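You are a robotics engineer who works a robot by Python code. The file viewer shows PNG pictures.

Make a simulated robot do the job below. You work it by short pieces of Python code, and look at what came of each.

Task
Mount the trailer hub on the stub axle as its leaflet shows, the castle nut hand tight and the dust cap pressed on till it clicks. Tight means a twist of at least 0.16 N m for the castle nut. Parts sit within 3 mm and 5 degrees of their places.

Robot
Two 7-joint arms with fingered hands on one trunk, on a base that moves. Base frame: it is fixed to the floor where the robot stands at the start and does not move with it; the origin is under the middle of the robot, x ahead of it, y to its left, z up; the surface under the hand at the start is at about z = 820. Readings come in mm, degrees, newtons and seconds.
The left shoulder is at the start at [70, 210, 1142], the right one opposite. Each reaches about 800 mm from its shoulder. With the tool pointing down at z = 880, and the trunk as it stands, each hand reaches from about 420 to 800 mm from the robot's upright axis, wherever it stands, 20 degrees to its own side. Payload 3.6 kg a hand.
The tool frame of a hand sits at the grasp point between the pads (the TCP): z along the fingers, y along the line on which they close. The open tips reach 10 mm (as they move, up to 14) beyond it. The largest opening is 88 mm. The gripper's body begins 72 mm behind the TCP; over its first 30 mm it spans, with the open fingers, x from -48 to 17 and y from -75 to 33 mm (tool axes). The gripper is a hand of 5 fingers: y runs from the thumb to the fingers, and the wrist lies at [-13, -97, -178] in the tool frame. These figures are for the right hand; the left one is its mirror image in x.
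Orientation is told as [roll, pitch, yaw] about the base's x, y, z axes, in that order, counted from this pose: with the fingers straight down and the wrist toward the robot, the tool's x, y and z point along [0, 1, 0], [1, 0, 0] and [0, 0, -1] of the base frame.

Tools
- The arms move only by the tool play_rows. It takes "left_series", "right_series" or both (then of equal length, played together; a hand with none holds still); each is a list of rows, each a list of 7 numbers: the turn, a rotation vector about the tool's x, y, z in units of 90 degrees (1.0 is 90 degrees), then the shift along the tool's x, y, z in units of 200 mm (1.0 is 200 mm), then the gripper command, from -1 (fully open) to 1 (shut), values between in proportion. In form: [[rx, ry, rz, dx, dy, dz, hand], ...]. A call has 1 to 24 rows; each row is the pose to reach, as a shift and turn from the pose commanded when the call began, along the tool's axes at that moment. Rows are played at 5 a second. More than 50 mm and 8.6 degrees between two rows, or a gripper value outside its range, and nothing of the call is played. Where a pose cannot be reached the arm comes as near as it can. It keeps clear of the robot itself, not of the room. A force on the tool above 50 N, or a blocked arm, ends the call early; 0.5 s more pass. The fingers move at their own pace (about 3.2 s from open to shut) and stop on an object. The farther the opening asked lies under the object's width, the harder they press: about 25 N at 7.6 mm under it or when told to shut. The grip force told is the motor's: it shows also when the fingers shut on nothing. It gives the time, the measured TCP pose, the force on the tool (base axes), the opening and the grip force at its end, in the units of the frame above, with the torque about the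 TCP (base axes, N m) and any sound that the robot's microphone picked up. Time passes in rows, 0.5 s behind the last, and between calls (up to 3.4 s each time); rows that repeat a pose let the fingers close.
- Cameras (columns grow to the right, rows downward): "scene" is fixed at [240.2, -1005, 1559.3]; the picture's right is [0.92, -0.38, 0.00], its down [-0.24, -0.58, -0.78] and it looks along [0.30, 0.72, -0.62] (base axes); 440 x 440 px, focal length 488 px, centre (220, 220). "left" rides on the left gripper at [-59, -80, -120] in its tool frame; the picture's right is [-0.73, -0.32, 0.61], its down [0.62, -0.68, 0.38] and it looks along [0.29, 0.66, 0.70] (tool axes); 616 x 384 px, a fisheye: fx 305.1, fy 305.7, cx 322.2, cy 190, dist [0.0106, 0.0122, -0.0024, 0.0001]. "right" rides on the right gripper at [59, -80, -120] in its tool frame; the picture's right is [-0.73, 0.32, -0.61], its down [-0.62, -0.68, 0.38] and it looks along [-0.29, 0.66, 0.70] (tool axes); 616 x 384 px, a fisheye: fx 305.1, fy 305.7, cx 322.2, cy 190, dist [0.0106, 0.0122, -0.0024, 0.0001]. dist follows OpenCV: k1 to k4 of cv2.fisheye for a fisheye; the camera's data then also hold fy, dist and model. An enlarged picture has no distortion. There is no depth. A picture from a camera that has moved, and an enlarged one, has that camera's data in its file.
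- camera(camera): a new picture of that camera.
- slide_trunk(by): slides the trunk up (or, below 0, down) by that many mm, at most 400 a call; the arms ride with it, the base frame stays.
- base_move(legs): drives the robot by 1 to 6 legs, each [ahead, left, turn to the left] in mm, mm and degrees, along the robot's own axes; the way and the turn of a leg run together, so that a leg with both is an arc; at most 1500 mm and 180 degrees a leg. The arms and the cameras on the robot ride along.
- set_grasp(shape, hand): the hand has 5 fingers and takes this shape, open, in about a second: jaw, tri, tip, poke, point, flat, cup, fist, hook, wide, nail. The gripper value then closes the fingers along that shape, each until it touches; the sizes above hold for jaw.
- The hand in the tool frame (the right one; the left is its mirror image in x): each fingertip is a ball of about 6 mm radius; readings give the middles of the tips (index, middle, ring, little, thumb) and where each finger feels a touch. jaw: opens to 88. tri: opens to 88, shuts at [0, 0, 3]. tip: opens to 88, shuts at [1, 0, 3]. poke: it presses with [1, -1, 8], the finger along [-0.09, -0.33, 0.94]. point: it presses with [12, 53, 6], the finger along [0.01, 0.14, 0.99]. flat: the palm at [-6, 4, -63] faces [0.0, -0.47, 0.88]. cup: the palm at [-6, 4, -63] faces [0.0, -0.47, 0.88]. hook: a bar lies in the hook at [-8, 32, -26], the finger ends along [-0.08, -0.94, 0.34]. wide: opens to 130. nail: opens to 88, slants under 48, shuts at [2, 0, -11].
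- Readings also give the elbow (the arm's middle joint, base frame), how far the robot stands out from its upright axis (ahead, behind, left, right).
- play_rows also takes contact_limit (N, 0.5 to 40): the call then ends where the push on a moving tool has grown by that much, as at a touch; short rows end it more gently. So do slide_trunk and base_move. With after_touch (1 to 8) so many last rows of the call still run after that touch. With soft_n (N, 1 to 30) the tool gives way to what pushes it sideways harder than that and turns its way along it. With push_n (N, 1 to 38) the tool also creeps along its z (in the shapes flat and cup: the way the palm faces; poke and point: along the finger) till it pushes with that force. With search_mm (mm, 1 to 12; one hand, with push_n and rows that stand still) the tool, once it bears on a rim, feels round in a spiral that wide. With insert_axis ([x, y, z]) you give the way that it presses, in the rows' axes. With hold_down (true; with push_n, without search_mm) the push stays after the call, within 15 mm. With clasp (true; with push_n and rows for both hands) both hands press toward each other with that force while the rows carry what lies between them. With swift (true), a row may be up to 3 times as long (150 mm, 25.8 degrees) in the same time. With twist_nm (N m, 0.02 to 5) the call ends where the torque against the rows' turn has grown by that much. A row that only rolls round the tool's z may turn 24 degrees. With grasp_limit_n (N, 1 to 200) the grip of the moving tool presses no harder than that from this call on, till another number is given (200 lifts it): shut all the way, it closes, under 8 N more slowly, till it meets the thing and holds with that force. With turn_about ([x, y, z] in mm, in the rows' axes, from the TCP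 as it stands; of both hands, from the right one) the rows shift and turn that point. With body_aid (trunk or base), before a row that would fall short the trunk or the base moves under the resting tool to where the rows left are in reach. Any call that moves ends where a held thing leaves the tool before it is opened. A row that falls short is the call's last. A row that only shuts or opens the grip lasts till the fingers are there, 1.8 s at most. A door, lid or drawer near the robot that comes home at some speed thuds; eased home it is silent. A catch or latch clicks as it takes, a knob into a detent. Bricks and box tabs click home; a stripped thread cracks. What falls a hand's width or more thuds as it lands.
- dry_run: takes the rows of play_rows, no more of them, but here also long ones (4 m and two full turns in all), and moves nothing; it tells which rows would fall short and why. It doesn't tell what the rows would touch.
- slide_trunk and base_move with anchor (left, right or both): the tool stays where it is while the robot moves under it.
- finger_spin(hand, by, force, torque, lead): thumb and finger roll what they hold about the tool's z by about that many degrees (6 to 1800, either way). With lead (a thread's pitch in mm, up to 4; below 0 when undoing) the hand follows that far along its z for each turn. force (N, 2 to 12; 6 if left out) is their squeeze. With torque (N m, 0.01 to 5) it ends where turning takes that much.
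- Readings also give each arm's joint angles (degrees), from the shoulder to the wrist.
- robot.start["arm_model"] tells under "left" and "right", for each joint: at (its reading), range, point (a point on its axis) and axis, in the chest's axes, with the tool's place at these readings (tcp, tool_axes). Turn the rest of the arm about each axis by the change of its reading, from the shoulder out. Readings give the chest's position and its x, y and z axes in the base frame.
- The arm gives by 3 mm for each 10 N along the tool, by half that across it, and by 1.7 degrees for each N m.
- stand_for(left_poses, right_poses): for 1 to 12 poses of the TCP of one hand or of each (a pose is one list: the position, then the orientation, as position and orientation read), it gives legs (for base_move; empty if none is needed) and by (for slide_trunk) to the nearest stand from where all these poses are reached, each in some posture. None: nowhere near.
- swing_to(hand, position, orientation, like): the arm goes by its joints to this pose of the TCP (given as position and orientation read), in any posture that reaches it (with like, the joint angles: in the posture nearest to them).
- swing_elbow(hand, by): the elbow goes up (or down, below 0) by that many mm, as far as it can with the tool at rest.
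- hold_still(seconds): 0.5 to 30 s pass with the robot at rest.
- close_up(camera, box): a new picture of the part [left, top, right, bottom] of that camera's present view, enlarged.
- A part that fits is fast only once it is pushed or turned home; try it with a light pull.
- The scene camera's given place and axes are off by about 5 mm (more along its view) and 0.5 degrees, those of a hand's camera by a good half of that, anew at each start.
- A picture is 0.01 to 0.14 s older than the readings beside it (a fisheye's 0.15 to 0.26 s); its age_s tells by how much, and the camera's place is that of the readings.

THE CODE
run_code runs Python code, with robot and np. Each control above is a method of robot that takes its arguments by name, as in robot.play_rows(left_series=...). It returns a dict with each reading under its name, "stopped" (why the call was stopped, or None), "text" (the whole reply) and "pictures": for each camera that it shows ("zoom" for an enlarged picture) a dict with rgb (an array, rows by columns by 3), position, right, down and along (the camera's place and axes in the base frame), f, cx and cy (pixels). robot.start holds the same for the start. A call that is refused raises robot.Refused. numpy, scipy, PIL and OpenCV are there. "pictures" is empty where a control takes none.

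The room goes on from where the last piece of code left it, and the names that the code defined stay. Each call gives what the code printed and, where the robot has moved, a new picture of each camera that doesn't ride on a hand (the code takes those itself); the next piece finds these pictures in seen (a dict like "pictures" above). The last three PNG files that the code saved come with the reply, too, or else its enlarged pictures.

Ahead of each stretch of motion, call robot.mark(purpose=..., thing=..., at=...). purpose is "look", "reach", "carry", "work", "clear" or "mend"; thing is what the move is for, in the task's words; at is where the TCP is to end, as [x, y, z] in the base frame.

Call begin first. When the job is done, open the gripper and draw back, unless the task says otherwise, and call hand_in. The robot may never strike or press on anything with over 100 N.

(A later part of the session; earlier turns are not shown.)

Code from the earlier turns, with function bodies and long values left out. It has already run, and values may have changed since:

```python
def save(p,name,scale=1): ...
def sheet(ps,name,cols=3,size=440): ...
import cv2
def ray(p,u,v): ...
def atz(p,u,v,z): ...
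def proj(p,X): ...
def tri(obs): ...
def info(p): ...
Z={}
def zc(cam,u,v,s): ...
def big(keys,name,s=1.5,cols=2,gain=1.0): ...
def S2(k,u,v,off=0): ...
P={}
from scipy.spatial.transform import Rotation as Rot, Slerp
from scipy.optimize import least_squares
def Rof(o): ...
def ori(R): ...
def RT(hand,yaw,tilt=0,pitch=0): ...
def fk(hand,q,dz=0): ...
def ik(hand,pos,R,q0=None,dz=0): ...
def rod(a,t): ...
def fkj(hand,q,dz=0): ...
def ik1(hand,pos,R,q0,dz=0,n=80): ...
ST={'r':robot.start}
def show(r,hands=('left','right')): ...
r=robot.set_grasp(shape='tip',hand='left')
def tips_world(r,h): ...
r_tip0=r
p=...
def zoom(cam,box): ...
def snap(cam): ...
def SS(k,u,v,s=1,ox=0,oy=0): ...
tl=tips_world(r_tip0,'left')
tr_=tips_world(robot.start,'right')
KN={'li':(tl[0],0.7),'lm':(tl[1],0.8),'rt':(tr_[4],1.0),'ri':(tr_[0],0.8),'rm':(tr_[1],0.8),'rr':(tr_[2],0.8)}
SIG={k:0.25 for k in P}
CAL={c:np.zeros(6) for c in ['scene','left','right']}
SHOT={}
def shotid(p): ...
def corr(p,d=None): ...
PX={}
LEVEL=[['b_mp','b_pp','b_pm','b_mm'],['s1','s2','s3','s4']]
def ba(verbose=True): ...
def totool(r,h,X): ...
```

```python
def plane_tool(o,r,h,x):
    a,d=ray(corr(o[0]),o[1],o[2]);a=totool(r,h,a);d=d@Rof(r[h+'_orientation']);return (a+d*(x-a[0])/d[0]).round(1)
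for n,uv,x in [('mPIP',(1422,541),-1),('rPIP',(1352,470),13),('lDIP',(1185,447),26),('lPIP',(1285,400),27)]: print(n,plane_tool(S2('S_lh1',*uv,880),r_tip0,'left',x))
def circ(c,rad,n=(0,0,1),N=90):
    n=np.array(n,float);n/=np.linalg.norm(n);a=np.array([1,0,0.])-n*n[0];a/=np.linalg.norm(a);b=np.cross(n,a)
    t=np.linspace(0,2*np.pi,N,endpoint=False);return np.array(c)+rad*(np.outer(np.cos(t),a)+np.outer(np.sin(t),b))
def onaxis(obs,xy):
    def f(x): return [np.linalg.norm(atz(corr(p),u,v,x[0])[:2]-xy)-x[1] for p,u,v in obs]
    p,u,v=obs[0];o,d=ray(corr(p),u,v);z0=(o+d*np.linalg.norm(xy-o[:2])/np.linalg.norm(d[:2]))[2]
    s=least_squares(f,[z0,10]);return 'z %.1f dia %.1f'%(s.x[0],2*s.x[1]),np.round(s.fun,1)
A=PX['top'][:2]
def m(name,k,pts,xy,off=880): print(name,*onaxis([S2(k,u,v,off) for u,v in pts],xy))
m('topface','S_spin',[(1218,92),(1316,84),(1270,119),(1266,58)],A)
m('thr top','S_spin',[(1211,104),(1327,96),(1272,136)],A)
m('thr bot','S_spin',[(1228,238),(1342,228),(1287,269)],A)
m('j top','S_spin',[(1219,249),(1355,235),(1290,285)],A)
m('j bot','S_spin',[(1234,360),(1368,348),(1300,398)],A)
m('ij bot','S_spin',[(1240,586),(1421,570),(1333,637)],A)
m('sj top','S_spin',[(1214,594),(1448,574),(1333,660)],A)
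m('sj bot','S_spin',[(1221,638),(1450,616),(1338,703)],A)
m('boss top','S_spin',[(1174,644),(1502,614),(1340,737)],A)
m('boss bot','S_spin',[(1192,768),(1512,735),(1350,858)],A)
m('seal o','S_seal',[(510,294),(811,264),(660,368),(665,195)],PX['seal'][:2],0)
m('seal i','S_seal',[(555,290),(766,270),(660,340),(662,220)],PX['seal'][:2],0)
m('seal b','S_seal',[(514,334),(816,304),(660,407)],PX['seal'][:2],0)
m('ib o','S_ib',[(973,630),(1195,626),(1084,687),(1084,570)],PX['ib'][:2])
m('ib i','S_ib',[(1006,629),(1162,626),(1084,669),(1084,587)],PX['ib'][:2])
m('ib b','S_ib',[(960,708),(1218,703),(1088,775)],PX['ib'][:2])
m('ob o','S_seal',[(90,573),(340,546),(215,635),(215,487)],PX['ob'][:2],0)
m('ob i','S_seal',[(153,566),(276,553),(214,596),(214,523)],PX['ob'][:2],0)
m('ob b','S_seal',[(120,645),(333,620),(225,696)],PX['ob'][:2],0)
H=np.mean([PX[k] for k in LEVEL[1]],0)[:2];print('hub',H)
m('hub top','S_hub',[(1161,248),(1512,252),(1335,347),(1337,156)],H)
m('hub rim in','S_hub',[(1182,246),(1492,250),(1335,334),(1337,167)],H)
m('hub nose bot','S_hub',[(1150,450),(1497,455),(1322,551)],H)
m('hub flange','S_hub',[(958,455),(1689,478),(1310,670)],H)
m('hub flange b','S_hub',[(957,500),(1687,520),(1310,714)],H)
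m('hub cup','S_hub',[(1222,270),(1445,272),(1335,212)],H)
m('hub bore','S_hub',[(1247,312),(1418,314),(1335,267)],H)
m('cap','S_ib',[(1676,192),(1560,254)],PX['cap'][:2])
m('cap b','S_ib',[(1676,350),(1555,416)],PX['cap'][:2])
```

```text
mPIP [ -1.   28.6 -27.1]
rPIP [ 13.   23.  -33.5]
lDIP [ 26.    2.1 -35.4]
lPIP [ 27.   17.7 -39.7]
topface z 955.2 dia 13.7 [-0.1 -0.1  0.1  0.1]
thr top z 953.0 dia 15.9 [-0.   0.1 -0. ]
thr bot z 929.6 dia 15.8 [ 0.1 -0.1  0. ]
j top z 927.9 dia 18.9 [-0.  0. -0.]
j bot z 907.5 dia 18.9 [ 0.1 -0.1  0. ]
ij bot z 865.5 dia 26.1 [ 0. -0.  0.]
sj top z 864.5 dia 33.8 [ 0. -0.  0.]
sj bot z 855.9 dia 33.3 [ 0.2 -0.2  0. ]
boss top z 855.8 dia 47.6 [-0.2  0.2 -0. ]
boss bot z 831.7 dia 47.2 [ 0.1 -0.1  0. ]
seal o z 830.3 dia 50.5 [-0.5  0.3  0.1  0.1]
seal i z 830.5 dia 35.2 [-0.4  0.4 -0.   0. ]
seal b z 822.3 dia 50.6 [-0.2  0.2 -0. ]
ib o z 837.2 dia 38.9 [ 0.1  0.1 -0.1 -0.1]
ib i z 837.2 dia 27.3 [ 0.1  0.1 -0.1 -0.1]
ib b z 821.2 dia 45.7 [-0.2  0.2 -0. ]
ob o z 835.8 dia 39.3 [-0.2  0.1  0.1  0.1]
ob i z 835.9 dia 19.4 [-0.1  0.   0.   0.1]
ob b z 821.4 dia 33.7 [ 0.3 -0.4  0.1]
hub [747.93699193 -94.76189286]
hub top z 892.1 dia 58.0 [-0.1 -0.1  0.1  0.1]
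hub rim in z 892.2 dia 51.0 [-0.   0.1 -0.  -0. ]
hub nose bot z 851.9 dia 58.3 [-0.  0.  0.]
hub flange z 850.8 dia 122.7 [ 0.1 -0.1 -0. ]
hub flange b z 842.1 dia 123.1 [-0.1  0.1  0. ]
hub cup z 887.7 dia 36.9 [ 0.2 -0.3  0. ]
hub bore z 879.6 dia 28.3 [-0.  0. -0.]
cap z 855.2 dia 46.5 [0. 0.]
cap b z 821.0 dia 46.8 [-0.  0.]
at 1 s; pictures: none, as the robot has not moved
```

```python
def cur(h): r=ST['r'];return np.array(r[h+'_position'],float),Rof(r[h+'_orientation'])
def G(w): return float(np.clip(1-2*w/88,-1,1))
GR={'left':-1.0,'right':-1.0}
def torows(h,poses,grips):
    p0,Ra=cur(h)
    return [[float(x) for x in np.r_[np.degrees(Rot.from_matrix(Ra.T@R).as_rotvec())/90,Ra.T@(np.array(p)-p0)/200,g]] for (p,R),g in zip(poses,grips)]
def plan(h,wps,grip=None,step=32,ang=6.5,blend=25,nmin=2):
    p0,Ra=cur(h);ps=[p0]+[np.array(w[0],float) for w in wps];Rs=[Ra]
    for w in wps: Rs.append(Rs[-1] if w[1] is None else w[1])
    L=[max(np.linalg.norm(ps[i+1]-ps[i])/step,np.degrees(Rot.from_matrix(Rs[i].T@Rs[i+1]).magnitude())/ang,1e-3) for i in range(len(wps))]
    S=np.r_[0,np.cumsum(L)];T=S[-1];sl=Slerp(S,Rot.from_matrix(np.array(Rs)));ps=np.array(ps)
    n=int(min(24,max(nmin,np.ceil(T+1.6))))
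    v=np.minimum(1,np.minimum((np.arange(n)+1)/2.5,(n-np.arange(n))/3.0));s=np.cumsum(v)/v.sum()*T
    out=[]
    for si in s:
        si=min(si,T);w=min(blend/step,si,T-si);ss=np.clip(np.linspace(si-w,si+w,9),0,T)
        out.append((np.array([np.interp(ss,S,ps[:,k]).mean() for k in range(3)]),sl(ss).mean().as_matrix()))
    g=GR[h] if grip is None else grip
    return torows(h,out,[g]*n)
def brief(r,h):
    ST['r']={**ST['r'],**r}
    print('t',r['clock'],'stop:',r['stopped'],'| pos',r[h+'_position'],'ori',r[h+'_orientation'],'F',r[h+'_wrist_force'],'T',r[h+'_wrist_torque'],'open',r[h+'_opening'],'gf',r[h+'_gripper_force'])
    print('   tips',r[h+'_fingertips'],'q',r[h+'_joint angles'],'chest',r['chest position'])
    std=set(robot.start.keys())
    for k in r:
        if k not in std: print('   ',k,':',r[k])
def play(h,rows,**kw):
    r=robot.play_rows(**{h+'_series':rows},**kw);GR[h]=rows[-1][6];brief(r,h);return r
def go(h,wps,grip=None,step=32,ang=6.5,blend=25,nmin=2,**kw): return play(h,plan(h,wps,grip,step,ang,blend,nmin),**kw)
def dry(h,wps): print(robot.dry_run(**{h+'_series':torows(h,wps,[GR[h]]*len(wps))})['text'])
qL=ST['r']['left_joint angles']
for name,pos in [('seal',[412,29,830]),('ib',[603,96,835]),('axhi',[399,-225,985]),('ax',[399,-225,862])]:
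    print(name,[(yaw,)+tuple(int(round(v)) for v in ik1('left',np.array(pos),RT('left',yaw,42),qL)[1:3]) for yaw in [-10,-20,-30,-40,-50,-60]])
RS=RT('left',-35,42)
dry('left',[([412,29,875],RS),([412,29,830],RS),([412,29,900],RS),([399,-225,985],RS),([399,-225,862],RS)])
```

```text
seal [(-10, 0, 19), (-20, 0, 24), (-30, 0, 29), (-40, 0, 35), (-50, 0, 42), (-60, 0, 33)]
ib [(-10, 0, 57), (-20, 0, 44), (-30, 0, 32), (-40, 0, 20), (-50, 0, 5), (-60, 36, 1)]
axhi [(-10, 0, 24), (-20, 0, 30), (-30, 0, 31), (-40, 0, 32), (-50, 0, 30), (-60, 0, 27)]
ax [(-10, 0, 24), (-20, 0, 30), (-30, 0, 31), (-40, 0, 31), (-50, 0, 29), (-60, 0, 25)]
every row is in reach
left fingertips at the last pose, as now bent (base frame): [[438.0, -254.0, 862.0], [413.0, -199.0, 884.0], [418.0, -185.0, 881.0], [423.0, -176.0, 878.0], [357.0, -197.0, 863.0]]
at 1 s; pictures: scene
```

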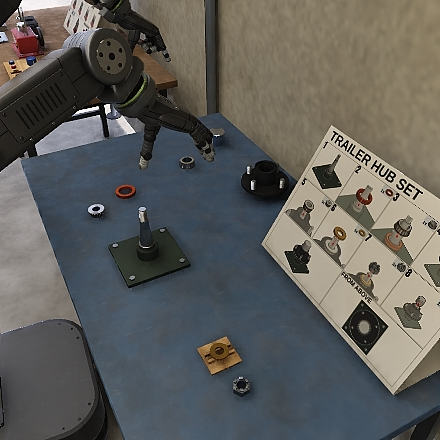

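```python
RS=RT('left',-30,42)
side=np.array([np.sin(np.radians(30)),np.cos(np.radians(30)),0])  # toward the little finger
pin=np.r_[PX['seal'][:2],827.8]+1.5*side
tgt=pin-RS@np.array([0,0,3.]);print(tgt)
robot.mark(purpose='reach',thing='grease seal (red ring)',at=[float(x) for x in tgt])
r=go('left',[(tgt+[0,0,32],RS)],grip=G(66))
p=snap('left');save(p,'a.png',2)
def zat(cam,X,s=32):
    p=snap(cam);u,v=proj(corr(p),X)[0];H_,W_=p['rgb'].shape[:2]
    u=np.clip(u,s,W_-s);v=np.clip(v,s,H_-s);return zoom(cam,[u-s,v-s,u+s,v+s])
Z['L_seal2']=zat('left',PX['seal'],55);Z['S_h1']=zat('scene',tgt+[0,0,20],36)
big(['L_seal2'],'b.png',1.5,1,1.2);big(['S_h1'],'c.png',2,1,1.3)
r_h1=r;print(tips_world(r,'left').round(1))
```

```text
[413.7759569   32.47095158 830.02943448]
t 4.3 stop: None | pos [415.2, 33.2, 864.2] ori [-42.1, -0.3, -30.3] F [0.4, 0.1, -0.1] T [0.01, -0.01, 0.01] open 66.8 gf 0.0
   tips [[0.0, 39.5, 2.8], [8.2, -2.9, -38.2], [21.0, -6.2, -46.2], [30.6, -7.4, -51.9], [-0.1, -39.1, 2.7]] q [85.3, 51.5, -114.9, 117.9, 77.0, -12.6, 51.4] chest [1.6, -1.6, 1142.9]
    left joints allow a turn about the tool's z of : [0.0, -160.0]
[[448.4  11.6 862.3]
 [428.6  62.1 887. ]
 [433.2  76.6 884.4]
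 [437.7  86.6 882.2]
 [380.5  51.3 862.1]]
at 4 s; pictures: scene, a.png, b.png, c.png
```

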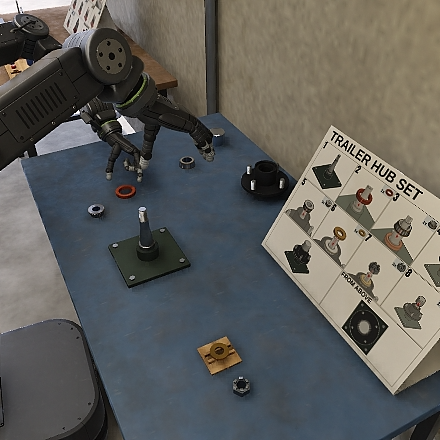

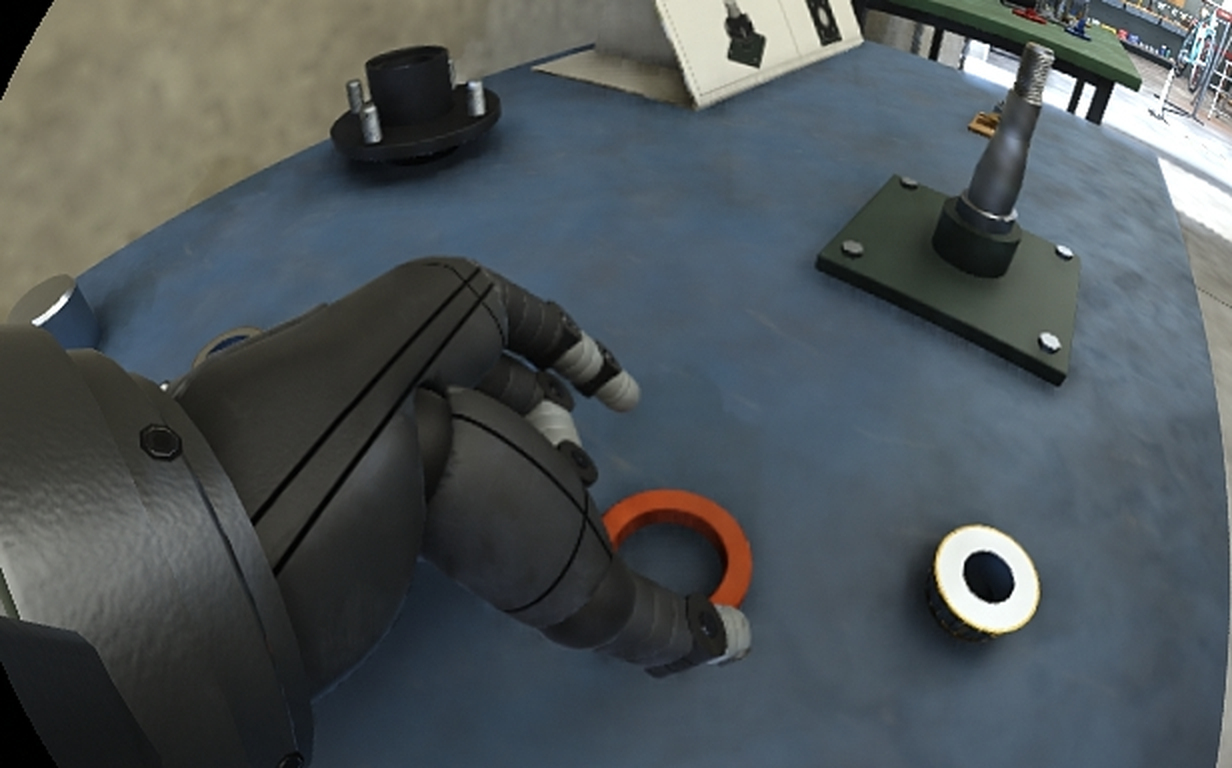

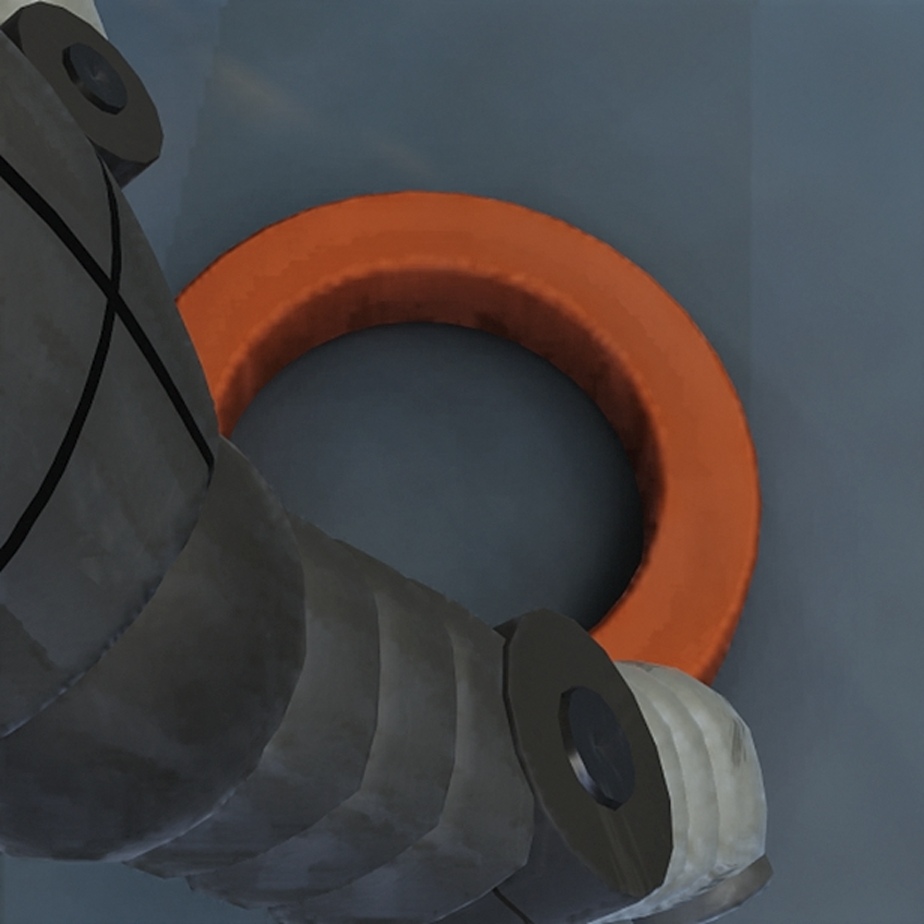

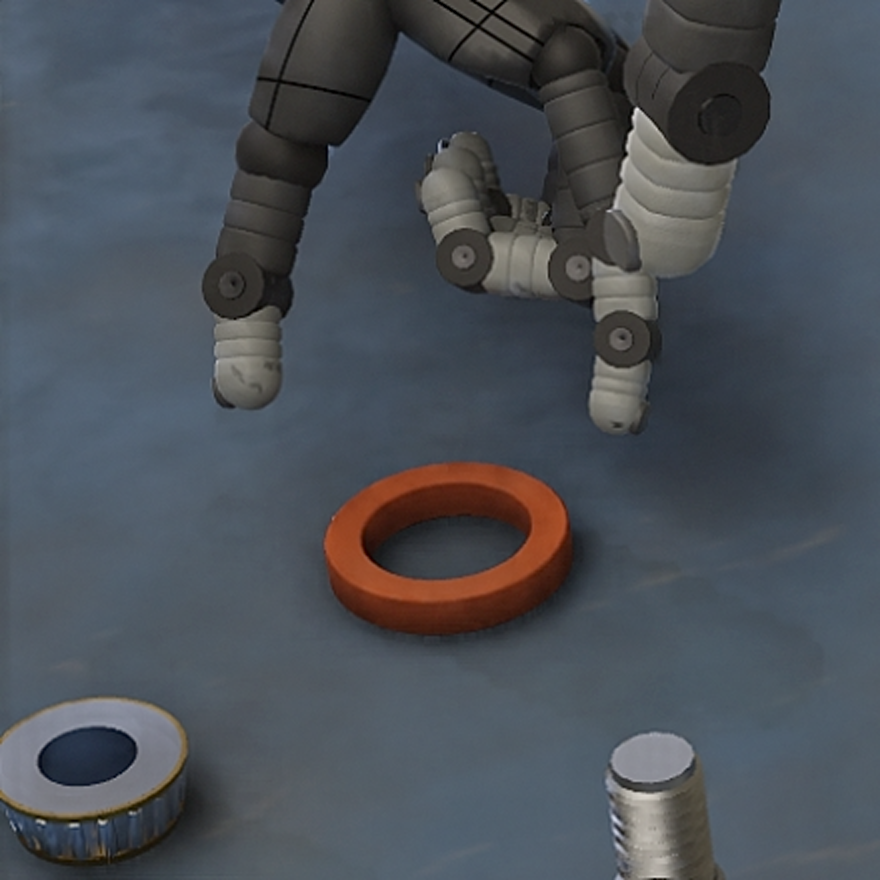

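```python
from scipy.ndimage import map_coordinates, gaussian_filter
def nvec(t): n=np.array([np.tan(np.radians(t[0])),np.tan(np.radians(t[1])),1]);return n/np.linalg.norm(n)
def mpts(q,c,t,spec,N=120):
    # spec: (dz,dia,mode) mode: 'all','near','far' or (a0,a1) base-frame angles
    dz,dia,mode=spec;n=nvec(t);return circ(np.array(c)+n*dz,dia/2,n,N)
def msk(q,c,spec,N=120):
    ang=np.linspace(0,360,N,endpoint=False);mode=spec[2];d=q['position'][:2]-np.array(c)[:2];a=np.degrees(np.arctan2(d[1],d[0]))
    if mode=='all': return np.ones(N,bool)
    if mode=='near': mode=(a-75,a+75)
    if mode=='far': mode=(a+105,a+255)
    if not isinstance(mode,list): mode=[mode]
    return np.any([(ang-m_[0])%360<=(m_[1]-m_[0]) for m_ in mode],0)
def fitc(views,c0,t0=(0,0),free=(0,1,2),wins=(2.0,1.0,0.5,0.4),prior=None):
    x=np.r_[c0,t0].astype(float);free=list(free);xi=x.copy()
    V=[(corr(p),gaussian_filter(np.sqrt(p['rgb']/255.)*255,(0.8,0.8,0)),sp) for p,sp in views]
    for win in wins:
        E=[]
        for q,img,specs in V:
            for sp in specs:
                X=mpts(q,x[:3],x[3:],sp);uv=proj(q,X);tn=np.roll(uv,-1,0)-np.roll(uv,1,0);nn=np.stack([tn[:,1],-tn[:,0]],1);nn/=np.linalg.norm(nn,axis=1)[:,None]
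                sc_=q['f']/((x[:3]-q['position'])@q['along']);s=np.arange(-win*sc_-1,win*sc_+1.01,0.25)
                pts=uv[:,None]+nn[:,None]*s[None,:,None]
                pr=np.stack([map_coordinates(img[...,k],[pts[...,1],pts[...,0]],order=1,mode='nearest') for k in range(3)],-1)
                g=np.linalg.norm(pr[:,4:]-pr[:,:-4],axis=2);ss=s[2:-2];gw=g*np.exp(-0.5*(ss/(win*sc_*1.2))**2);j=gw.argmax(1);gm=g[np.arange(len(j)),j]
                ok=msk(q,x[:3],sp)&(gm>2.0)&(j>0)&(j<len(ss)-1)&(uv.min(1)>3)&(uv[:,0]<img.shape[1]-3)&(uv[:,1]<img.shape[0]-3)
                E.append((q,sp,ok,(uv+nn*ss[j][:,None])[ok],nn[ok],sc_))
        def res(y,split=False):
            xx=x.copy();xx[free]=y
            o=[((proj(q,mpts(q,xx[:3],xx[3:],sp)[ok])-e)*n_).sum(1)/sc_ for q,sp,ok,e,n_,sc_ in E if ok.any()]
            return o if split else np.concatenate(o+[(y-xi[free])*0.003])
        s_=least_squares(res,x[free],loss='cauchy',f_scale=max(0.15,win/4));x[free]=s_.x
    print('  fit',x.round(2),'res(med,mad,n)',[(round(float(np.median(o)),2),round(float(np.median(np.abs(o-np.median(o)))),2),len(o)) for o in res(x[free],True)])
    return x
def overlay(views,x,name,s=None,cols=2,gain=1.3):
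    ims=[]
    for i,(p,specs) in enumerate(views):
        xx=x[i] if isinstance(x,list) else x
        q=corr(p);k=s or 760/p['rgb'].shape[1];a=cv2.resize((255*(p['rgb']/255.)**(1/gain)).astype(np.uint8),None,fx=k,fy=k,interpolation=cv2.INTER_CUBIC)
        for sp in specs:
            for u,v in ((proj(q,mpts(q,xx[:3],xx[3:],sp))+.5)*k-.5)[msk(q,xx[:3],sp)][::2]: cv2.circle(a,(int(round(u)),int(round(v))),1,(0,255,0),-1)
        ims.append({'rgb':a})
    sheet(ims,name,cols)
Z['L_ax2']=zoom('left',[405,70,545,210]);Z['L_top2']=zat('left',PX['top']-[0,0,15],34);Z['L_ob2']=zat('left',PX['ob'],36);Z['L_hub2']=zoom('left',[163,2,253,92]);Z['L_lf2']=zat('left',PX['lf_bl'],32);Z['L_f2']=zc('left',300,190,32)
big(['L_ax2','L_top2','L_hub2','L_lf2','L_f2','L_ob2'],'a.png',1,3,1.3)
v1=[(Z['L_seal2'],[(0,50.8,(-170,10)),(-8,35,(-150,-10))]),(Z['S_h1'],[(0,50.8,'far'),(-8,50.8,'near'),(0,35.2,'near')])]
xs=fitc(v1,PX['seal']);overlay(v1,xs,'b.png')
```

```text
fit [412.23  28.48 831.05   0.     0.  ] res(med,mad,n) [(-0.26, 0.15, 5), (0.02, 0.13, 43), (-0.03, 0.01, 50), (-0.01, 0.02, 50), (-0.11, 0.02, 50)]
at 4 s; pictures: a.png, b.png
```

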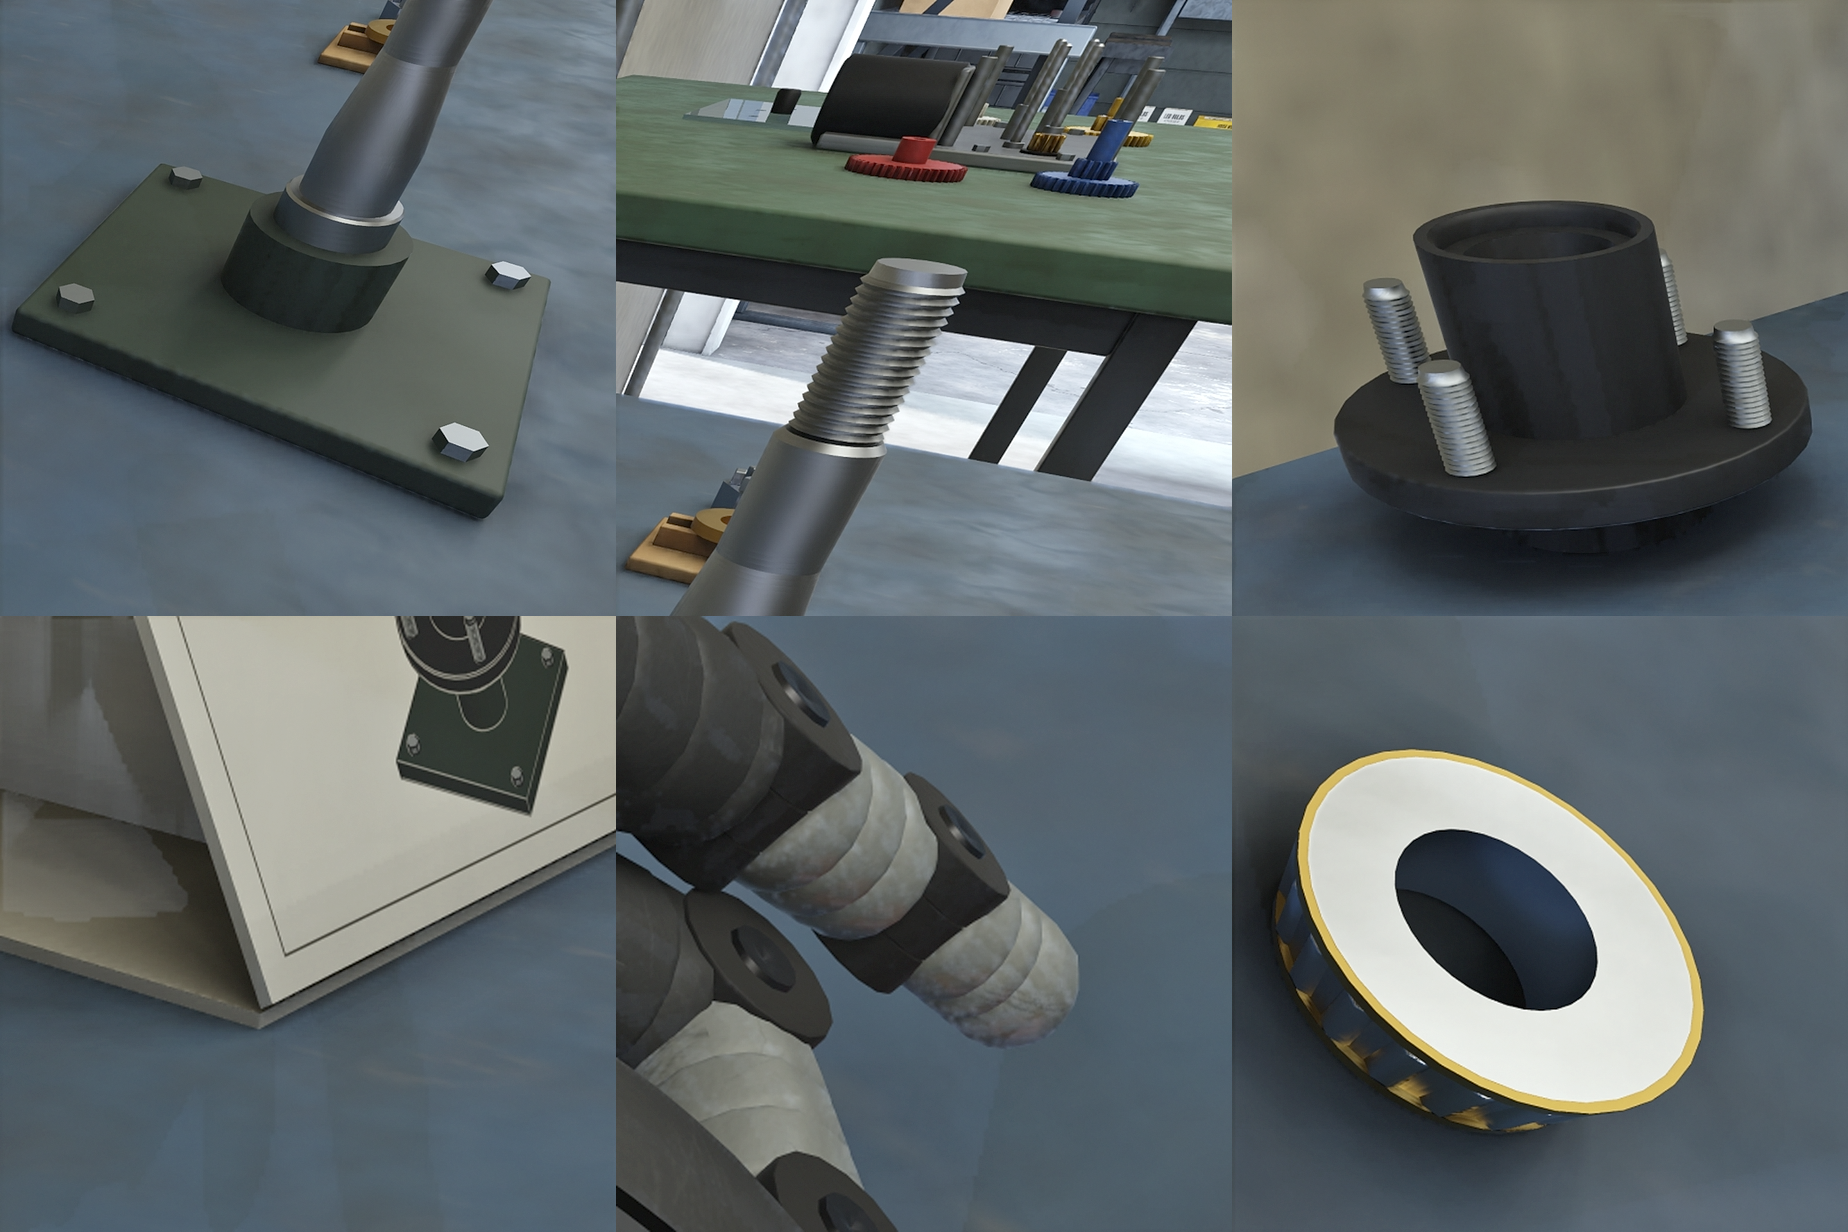

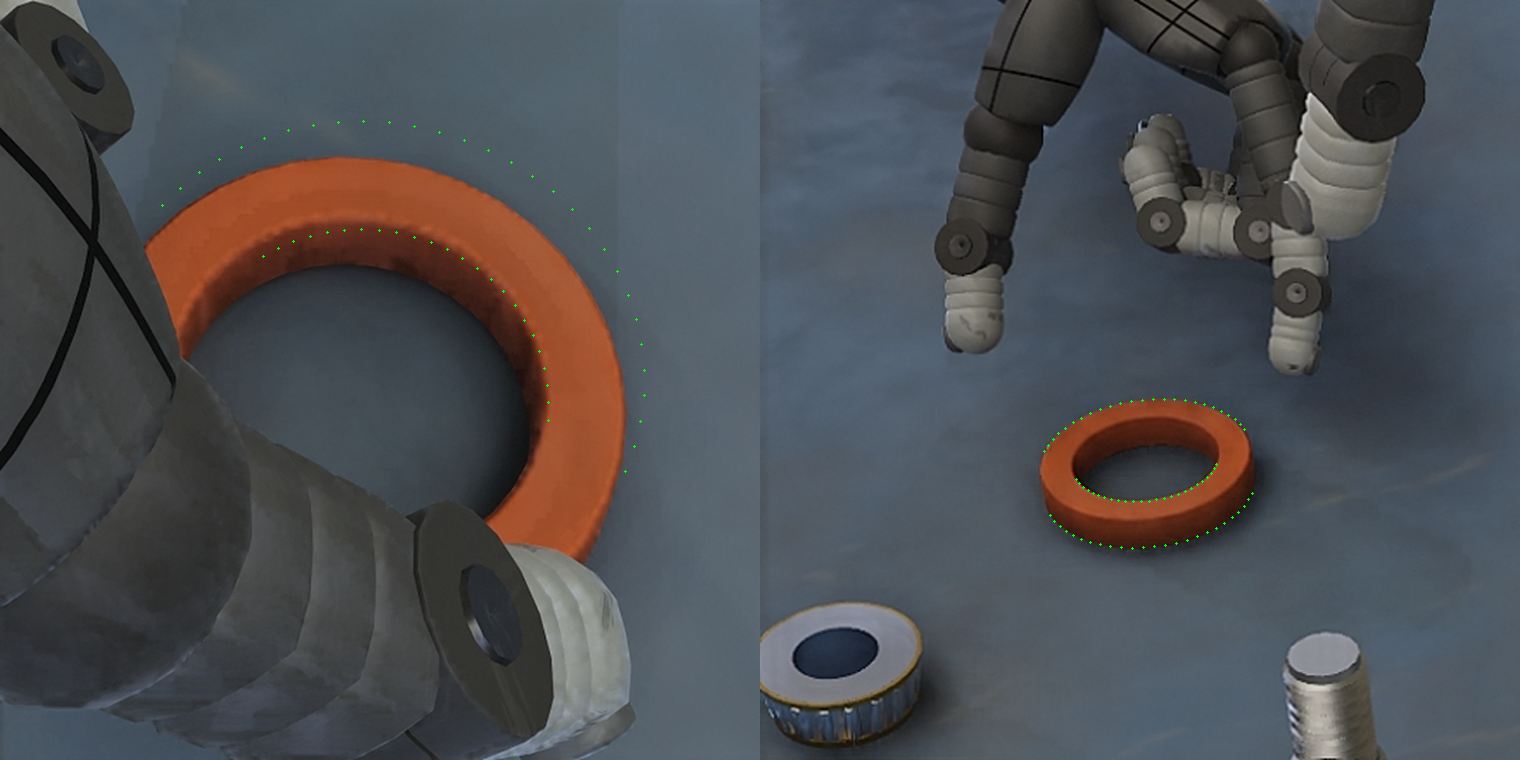

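```python
P['b_pm'].append((Z['L_ax2'],186,174));P['b_pp'].append((Z['L_ax2'],76,293));P['b_mm'].append((Z['L_ax2'],509.5,270.5));P['b_mp'].append((Z['L_ax2'],463,436.5))
P['top'].append((Z['L_top2'],921-616,267))
P['s1'].append((Z['L_hub2'],1440-1232,366));P['s2'].append((Z['L_hub2'],1735-1232,325.5));P['s4'].append((Z['L_hub2'],1382-1232,283))
P['lf_bl'].append((Z['L_lf2'],284,954-616))
def cpx(p,specs,c0,wins=(3,1.5,0.7,0.4)):
    x=fitc([(p,specs)],c0,free=(0,1),wins=wins);return (p,*proj(corr(p),x[:3])[0])
P['ob']=[cpx(Z[k],[(0,19.6,'all')],PX['ob']) for k in ['S_seal','L_ob','L_ob2']]
P['seal']=[cpx(Z['S_h1'],v1[1][1],PX['seal']),cpx(Z['L_seal2'],v1[0][1],PX['seal']+[0,2,0]),cpx(Z['L_seal'],[(0,50.8,'all')],PX['seal'])];SIG['seal']=0.3
tl=tips_world(r_h1,'left')
P['li2']=[S2('S_h1',616,406),(Z['L_f2'],1015-616,984-616)];KN['li2']=(tl[0],0.7);SIG['li2']=0.5
P['lt2']=[S2('S_h1',249,376)];KN['lt2']=(tl[4],0.8);SIG['lt2']=0.5
P['l_dip2']=[S2('S_h1',621,338),(Z['L_f2'],962-616,830-616)]
P['lm_pip2']=[S2('S_h1',577,268),(Z['L_f2'],766-616,958-616)]
P['lm_dip2']=[S2('S_h1',462,257),SS('L_seal2',99,75,1.5)]
P['lt_ip2']=[S2('S_h1',231,284),SS('L_seal2',602,745,1.5)]
ba()
```

```text
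fit [326.54 -25.94 836.01   0.     0.  ] res(med,mad,n) [(-0.08, 0.01, 120)]
  fit [326.69 -25.85 836.01   0.     0.  ] res(med,mad,n) [(-0.09, 0.02, 120)]
  fit [326.45 -23.37 836.01   0.     0.  ] res(med,mad,n) [(-0.14, 0.06, 120)]
  fit [412.34  29.38 830.4    0.     0.  ] res(med,mad,n) [(-0.02, 0.0, 50), (-0.01, 0.0, 50), (-0.12, 0.1, 50)]
  fit [411.2   32.76 830.4    0.     0.  ] res(med,mad,n) [(-0.07, 0.06, 59), (0.09, 0.07, 47)]
  fit [412.62  30.   830.4    0.     0.  ] res(med,mad,n) [(-0.08, 0.03, 120)]
scene [ 2.75  2.26 -1.31 -0.31  0.08  0.23] [1.2  1.07 1.62 0.06 0.06 0.06]
left [ 0.34 -0.03 -0.74 -0.04 -0.25 -0.23] [0.51 0.6  0.53 0.08 0.09 0.07]
right [ 2.94  1.09 -1.98 -0.19  0.2   0.21] [0.68 0.61 0.66 0.1  0.1  0.08]
b_mp [ 338.4 -173.8  833.7] [0.5 0.5 0.6] [0.09 0.1  0.05]
b_pp [ 450.3 -164.8  833.8] [0.4 0.5 0.6] [0.03 0.14 0.09]
b_pm [ 459.2 -276.4  833.7] [0.5 0.6 0.6] [0.33 0.39 0.22]
b_mm [ 347.5 -285.4  833.7] [0.5 0.6 0.6] [0.1  0.05 0.07]
top [ 398.8 -225.1  953.9] [0.4 0.5 0.5] [0.05 0.05 0.21]
s1 [725.9 -49.9 873.8] [0.6 0.7 0.6] [0.3  0.32 0.07 0.09]
s2 [ 704.2 -118.8  873.9] [0.6 0.6 0.6] [0.18 0.15 0.36 0.22]
s3 [ 773.  -139.8  873.9] [0.7 0.7 0.6] [0.09 0.12 0.13]
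s4 [795.  -71.3 873.8] [0.7 0.7 0.6] [0.15 0.18 0.17]
seal [412.8  30.2 828.2] [0.5 0.6 0.7] [0.09 0.12 0.11]
ib [604.7  96.3 835.2] [0.6 0.8 0.8] [0.03 0.04 0.04]
cap [728.7 179.3 856. ] [1.  1.2 1.1] [0.38 0.15 0.22]
nut [ 451.3 -596.5  834.9] [0.9 0.9 1. ] [0.37 0.37]
tr1 [ 410.9 -495.4  823.6] [0.8 0.8 1. ] [0.08 0.08]
tr2 [ 469.7 -491.3  824.8] [0.8 0.8 1. ] [0.07 0.07]
tr3 [ 415.9 -554.9  824.1] [0.8 0.9 1. ] [0.05 0.05]
lf_bl [ 647.9 -296.9  831.7] [0.6 0.6 0.6] [0.15 0.02 0.12 0.26]
lf_ml [ 690.8 -293.5  906.6] [0.6 0.6 0.5] [0.04 0.01 0.04]
lf_tl [ 778.4 -286.5 1058.9] [0.8 0.7 0.6] [0.01 0.01]
lf_t [ 792.8 -276.3 1085.6] [0.8 0.7 0.6] [0.09 0.09]
ob [326.5 -26.1 834.6] [0.5 0.5 0.6] [0.03 0.09 0.1 ]
li [ 565.1   79.1 1129.6] [0.5 0.6 0.5] [0.37 0.23]
lm [ 513.3   87.2 1166.7] [0.6 0.8 0.6] [0.29]
l_dip [ 560.9   71.2 1142.6] [0.6 0.7 0.6] [0.11 0.11]
l_pip [ 553.3   68.3 1162.5] [0.6 0.7 0.6] [0.17 0.17]
lm_dip [ 521.9   76.8 1156.8] [0.6 0.8 0.6] [0.6 0.6]
rt [ 379.9 -373.8 1149.7] [0.6 0.9 0.8] [0.25]
ri [ 478.8 -368.4 1148.8] [0.6 0.6 0.5] [0.4  0.27]
rm [ 479.7 -382.7 1147.6] [0.5 0.6 0.5] [0.03 0.11]
rr [ 479.8 -397.2 1151.2] [0.6 0.7 0.6] [0.21]
li2 [448.   12.4 861.7] [0.5 0.6 0.6] [0.27 0.71]
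lt2 [380.7  51.6 862.5] [0.5 0.7 0.6] [0.21]
l_dip2 [451.5  14.5 876.5] [0.4 0.6 0.6] [0.01 0.01]
lm_pip2 [448.8  36.5 881.2] [0.4 0.6 0.6] [0.07 0.07]
lm_dip2 [427.7  48.6 882. ] [0.5 0.6 0.6] [0.17 0.17]
lt_ip2 [381.4  59.8 880.3] [0.5 0.6 0.6] [0.03 0.03]
cost 29.249292383276376 340
at 4 s; pictures: none, as the robot has not moved
```

```python
def pinch(h):
    t=tips_world(ST['r'],h);return (t[0]+t[4])/2
def line(h,pts,R=None,grip=None,**kw):
    R=cur(h)[1] if R is None else R
    return play(h,torows(h,[(p,R) for p in pts],[GR[h] if grip is None else grip]*len(pts)),**kw)
pin=np.r_[PX['seal'][:2],826.6]+1.0*side
tgt=pin-RS@np.array([0,0,3.])
r=line('left',[tgt+[0,0,d] for d in [28,19,11,6,3,1.5,0.5,0]],RS)
print(tips_world(r,'left').round(1))
Z['t1']=zat('left',PX['seal'],70);Z['t2']=zat('scene',tgt,30)
big(['t1'],'a.png',1.4,1,1.2);big(['t2'],'b.png',2,1,1.3)
```

```text
t 6.0 stop: None | pos [413.8, 32.2, 828.3] ori [-42.0, -0.1, -29.7] F [0.3, 1.2, 3.8] T [0.06, 0.1, -0.05] open 66.8 gf 0.0
   tips [[0.0, 39.5, 2.8], [8.2, -2.9, -38.2], [21.0, -6.2, -46.2], [30.6, -7.4, -51.9], [-1.6, -40.0, 2.4]] q [78.5, 50.2, -113.2, 114.6, 69.9, -10.9, 54.3] chest [2.7, 0.2, 1141.8]
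    left_touch : [[3.6, 43.0, 7.2], None, None, None, [4.3, -43.6, 9.3]]
    left joints allow a turn about the tool's z of : [110.0, -170.0]
[[447.2  11.  826.3]
 [426.9  61.2 851.2]
 [431.4  75.7 848.6]
 [435.8  85.8 846.4]
 [377.7  49.6 827.5]]
at 6 s; pictures: scene, a.png, b.png
```

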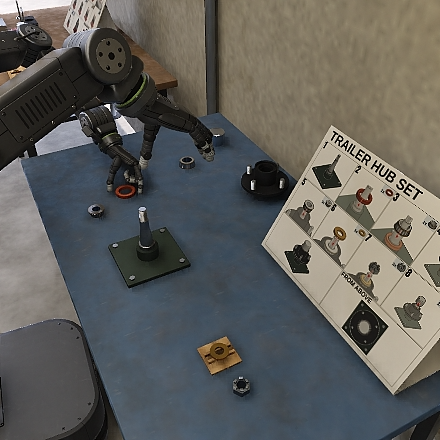

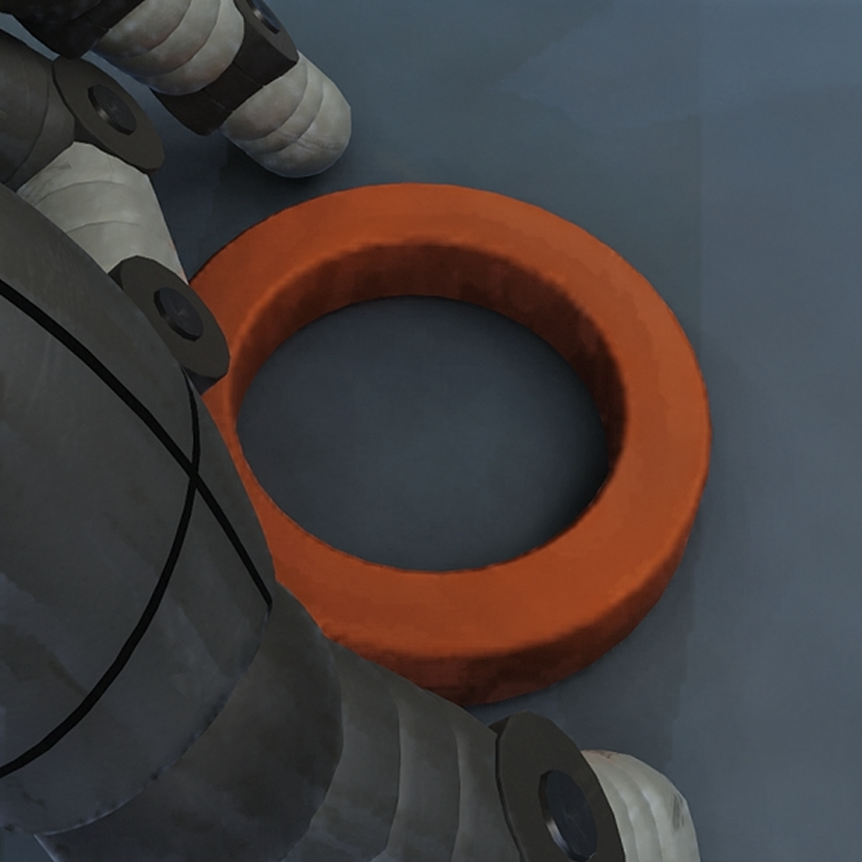

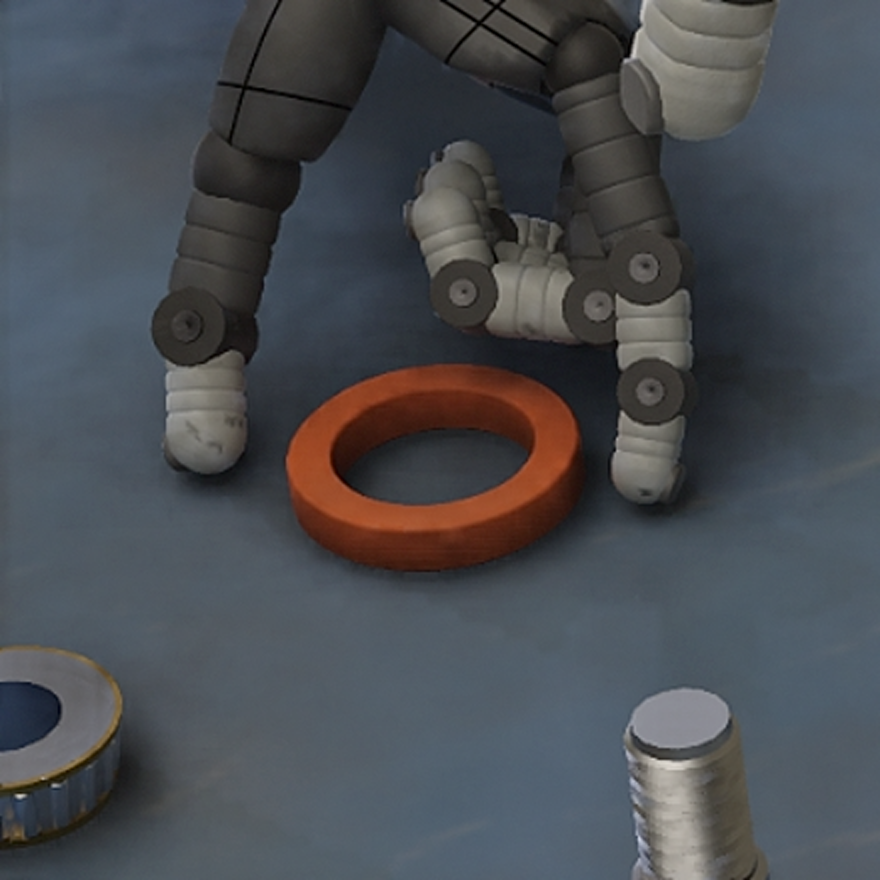

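```python
p0,R_=cur('left')
r=line('left',[p0+[0,0,0.9]]*5,grip=G(40),grasp_limit_n=10)
print(tips_world(r,'left').round(1))
Z['t1']=zat('left',PX['seal'],70);Z['t2']=zat('scene',tgt,30)
big(['t1'],'a.png',1.4,1,1.2);big(['t2'],'b.png',2,1,1.3)
```

```text
t 7.8 stop: None | pos [414.0, 32.1, 828.4] ori [-42.0, -0.1, -29.7] F [0.3, -0.6, 1.7] T [-0.01, -0.03, -0.02] open 45.3 gf 9.7
   tips [[0.2, 29.8, 2.9], [6.2, -2.7, -47.7], [20.8, -5.9, -52.7], [29.5, -7.4, -58.2], [-0.5, -30.1, 2.7]] q [78.7, 50.1, -113.5, 114.6, 70.2, -10.8, 54.0] chest [2.7, -0.0, 1141.7]
    left_mean force : [0.21, -0.53, 2.49]
    left_touch : [[-0.1, 25.9, 4.5], None, None, None, [-0.3, -26.6, 2.7]]
    right_mean force : [-0.1, 0.21, 0.35]
    left joints allow a turn about the tool's z of : [110.0, -170.0]
[[439.   15.8 826.2]
 [429.7  65.2 859.7]
 [434.   79.1 853.6]
 [437.7  88.7 851.9]
 [386.8  45.1 826.7]]
at 8 s; pictures: scene, a.png, b.png
```

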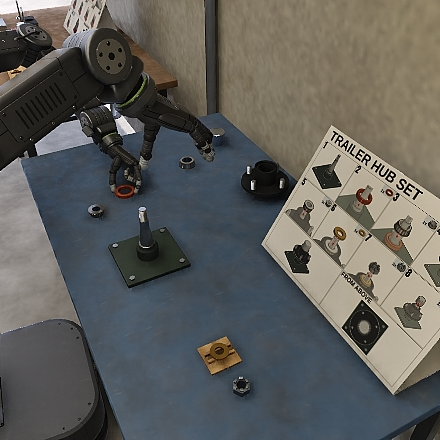

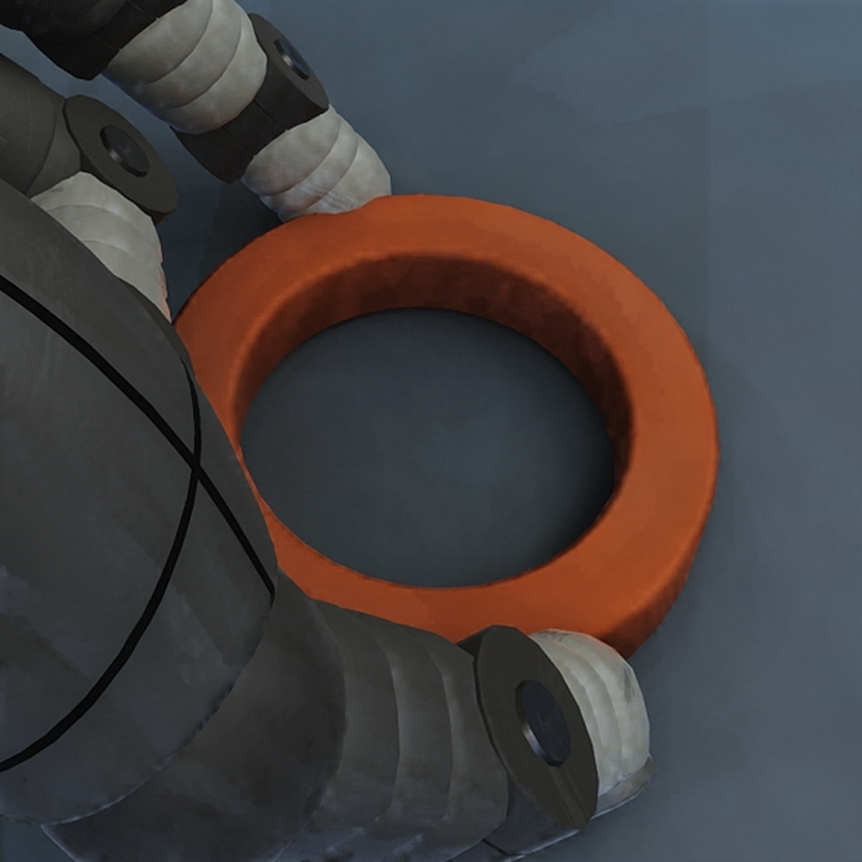

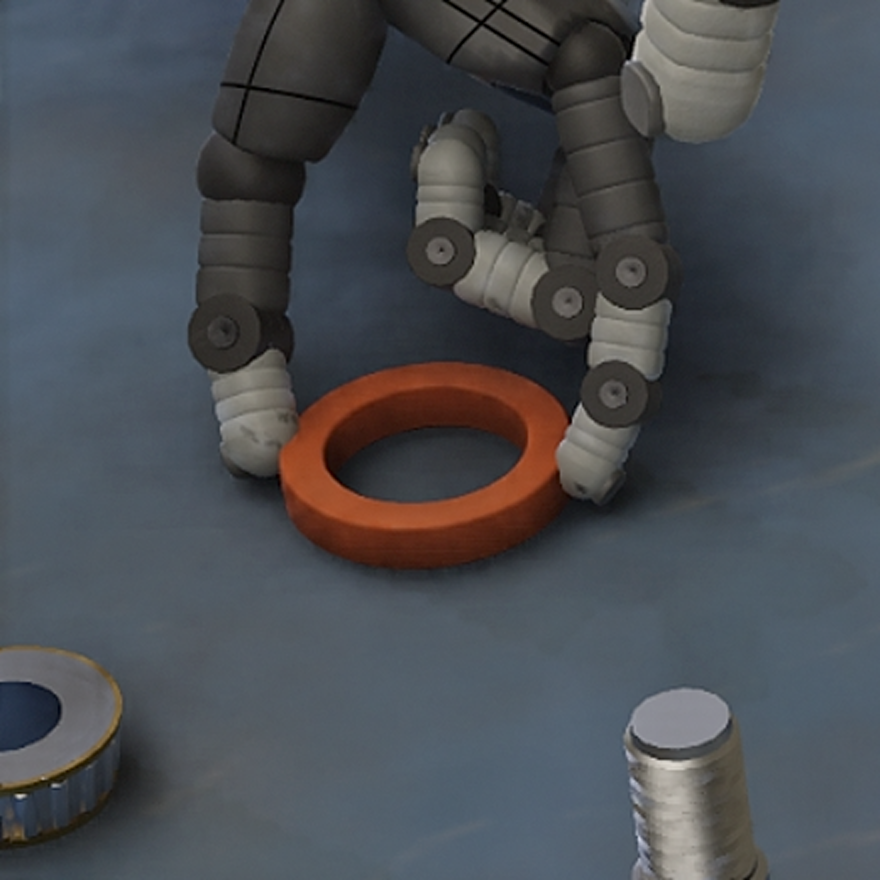

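```python
SEAL_L=[(0,50.7,(-170,-45)),(-8,35,(-150,-10))];SEAL_S=[(0,50.8,(20,130)),(-8,50.8,(-170,-50)),(0,35.0,'near')]
xs=fitc([(Z['t1'],SEAL_L),(Z['t2'],SEAL_S)],PX['seal'],wins=(3,1.5,.7,.4))
off=totool(ST['r'],'left',xs[:3]);print(off)
A=PX['top'][:2].copy();ZT=PX['top'][2]
tgt=np.r_[A,ZT+20]-RS@off
robot.mark(purpose='carry',thing='grease seal (red ring)',at=[float(x) for x in np.r_[A,862]-RS@off])
p0,_=cur('left')
r=go('left',[(p0+[0,0,50],RS),([406,-110,985],RS),(tgt+[0,0,8],RS),(tgt,RS)],step=26)
def look(h,c,sh=65,ss=30,extra=None):
    Z['t1']=zat(h,c,sh);Z['t2']=zat('scene',c,ss)
    if extra: Z['t3']=zat(extra,c,36)
def held(h,off): p,R=cur(h);return p+R@off
c=held('left',off);look('left',c,extra='right')
v=[(Z['t1'],SEAL_L),(Z['t2'],SEAL_S),(Z['t3'],[(0,35,'all')])]
xs=fitc(v[:2],c,free=range(5),wins=(3,1.5,.7,.4));overlay(v,xs,'a.png',cols=2);print(c)
```

```text
fit [411.71  30.37 828.9    0.     0.  ] res(med,mad,n) [(0.0, 0.02, 42), (-0.01, 0.06, 47), (-0.03, 0.08, 37), (0.05, 0.08, 40), (-0.04, 0.08, 50)]
[-2.29587961 -1.12555958  1.39256554]
t 11.5 stop: None | pos [399.3, -223.5, 973.3] ori [-42.0, 0.2, -30.3] F [-0.7, -0.2, -0.8] T [0.02, 0.02, 0.01] open 45.3 gf 9.8
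   tips [[-0.2, 28.4, 2.8], [6.9, -1.6, -49.8], [21.2, -4.0, -55.2], [30.6, -5.3, -59.7], [-0.5, -30.1, 2.7]] q [85.4, 9.3, -93.2, 104.2, 54.8, -40.0, 94.3] chest [2.5, -1.8, 1141.3]
    left_touch : [[-0.6, 25.2, 3.1], None, None, None, [-0.1, -25.9, 1.7]]
    left joints allow a turn about the tool's z of : [120.0, -110.0]
  fit [ 398.61 -224.03  973.74    2.64   -1.29] res(med,mad,n) [(-0.04, 0.05, 39), (0.03, 0.03, 47), (0.06, 0.29, 29), (-0.0, 0.07, 40), (-0.0, 0.07, 50)]
[ 396.99878039 -225.2106301   973.80529132]
at 11 s; pictures: scene, a.png
```

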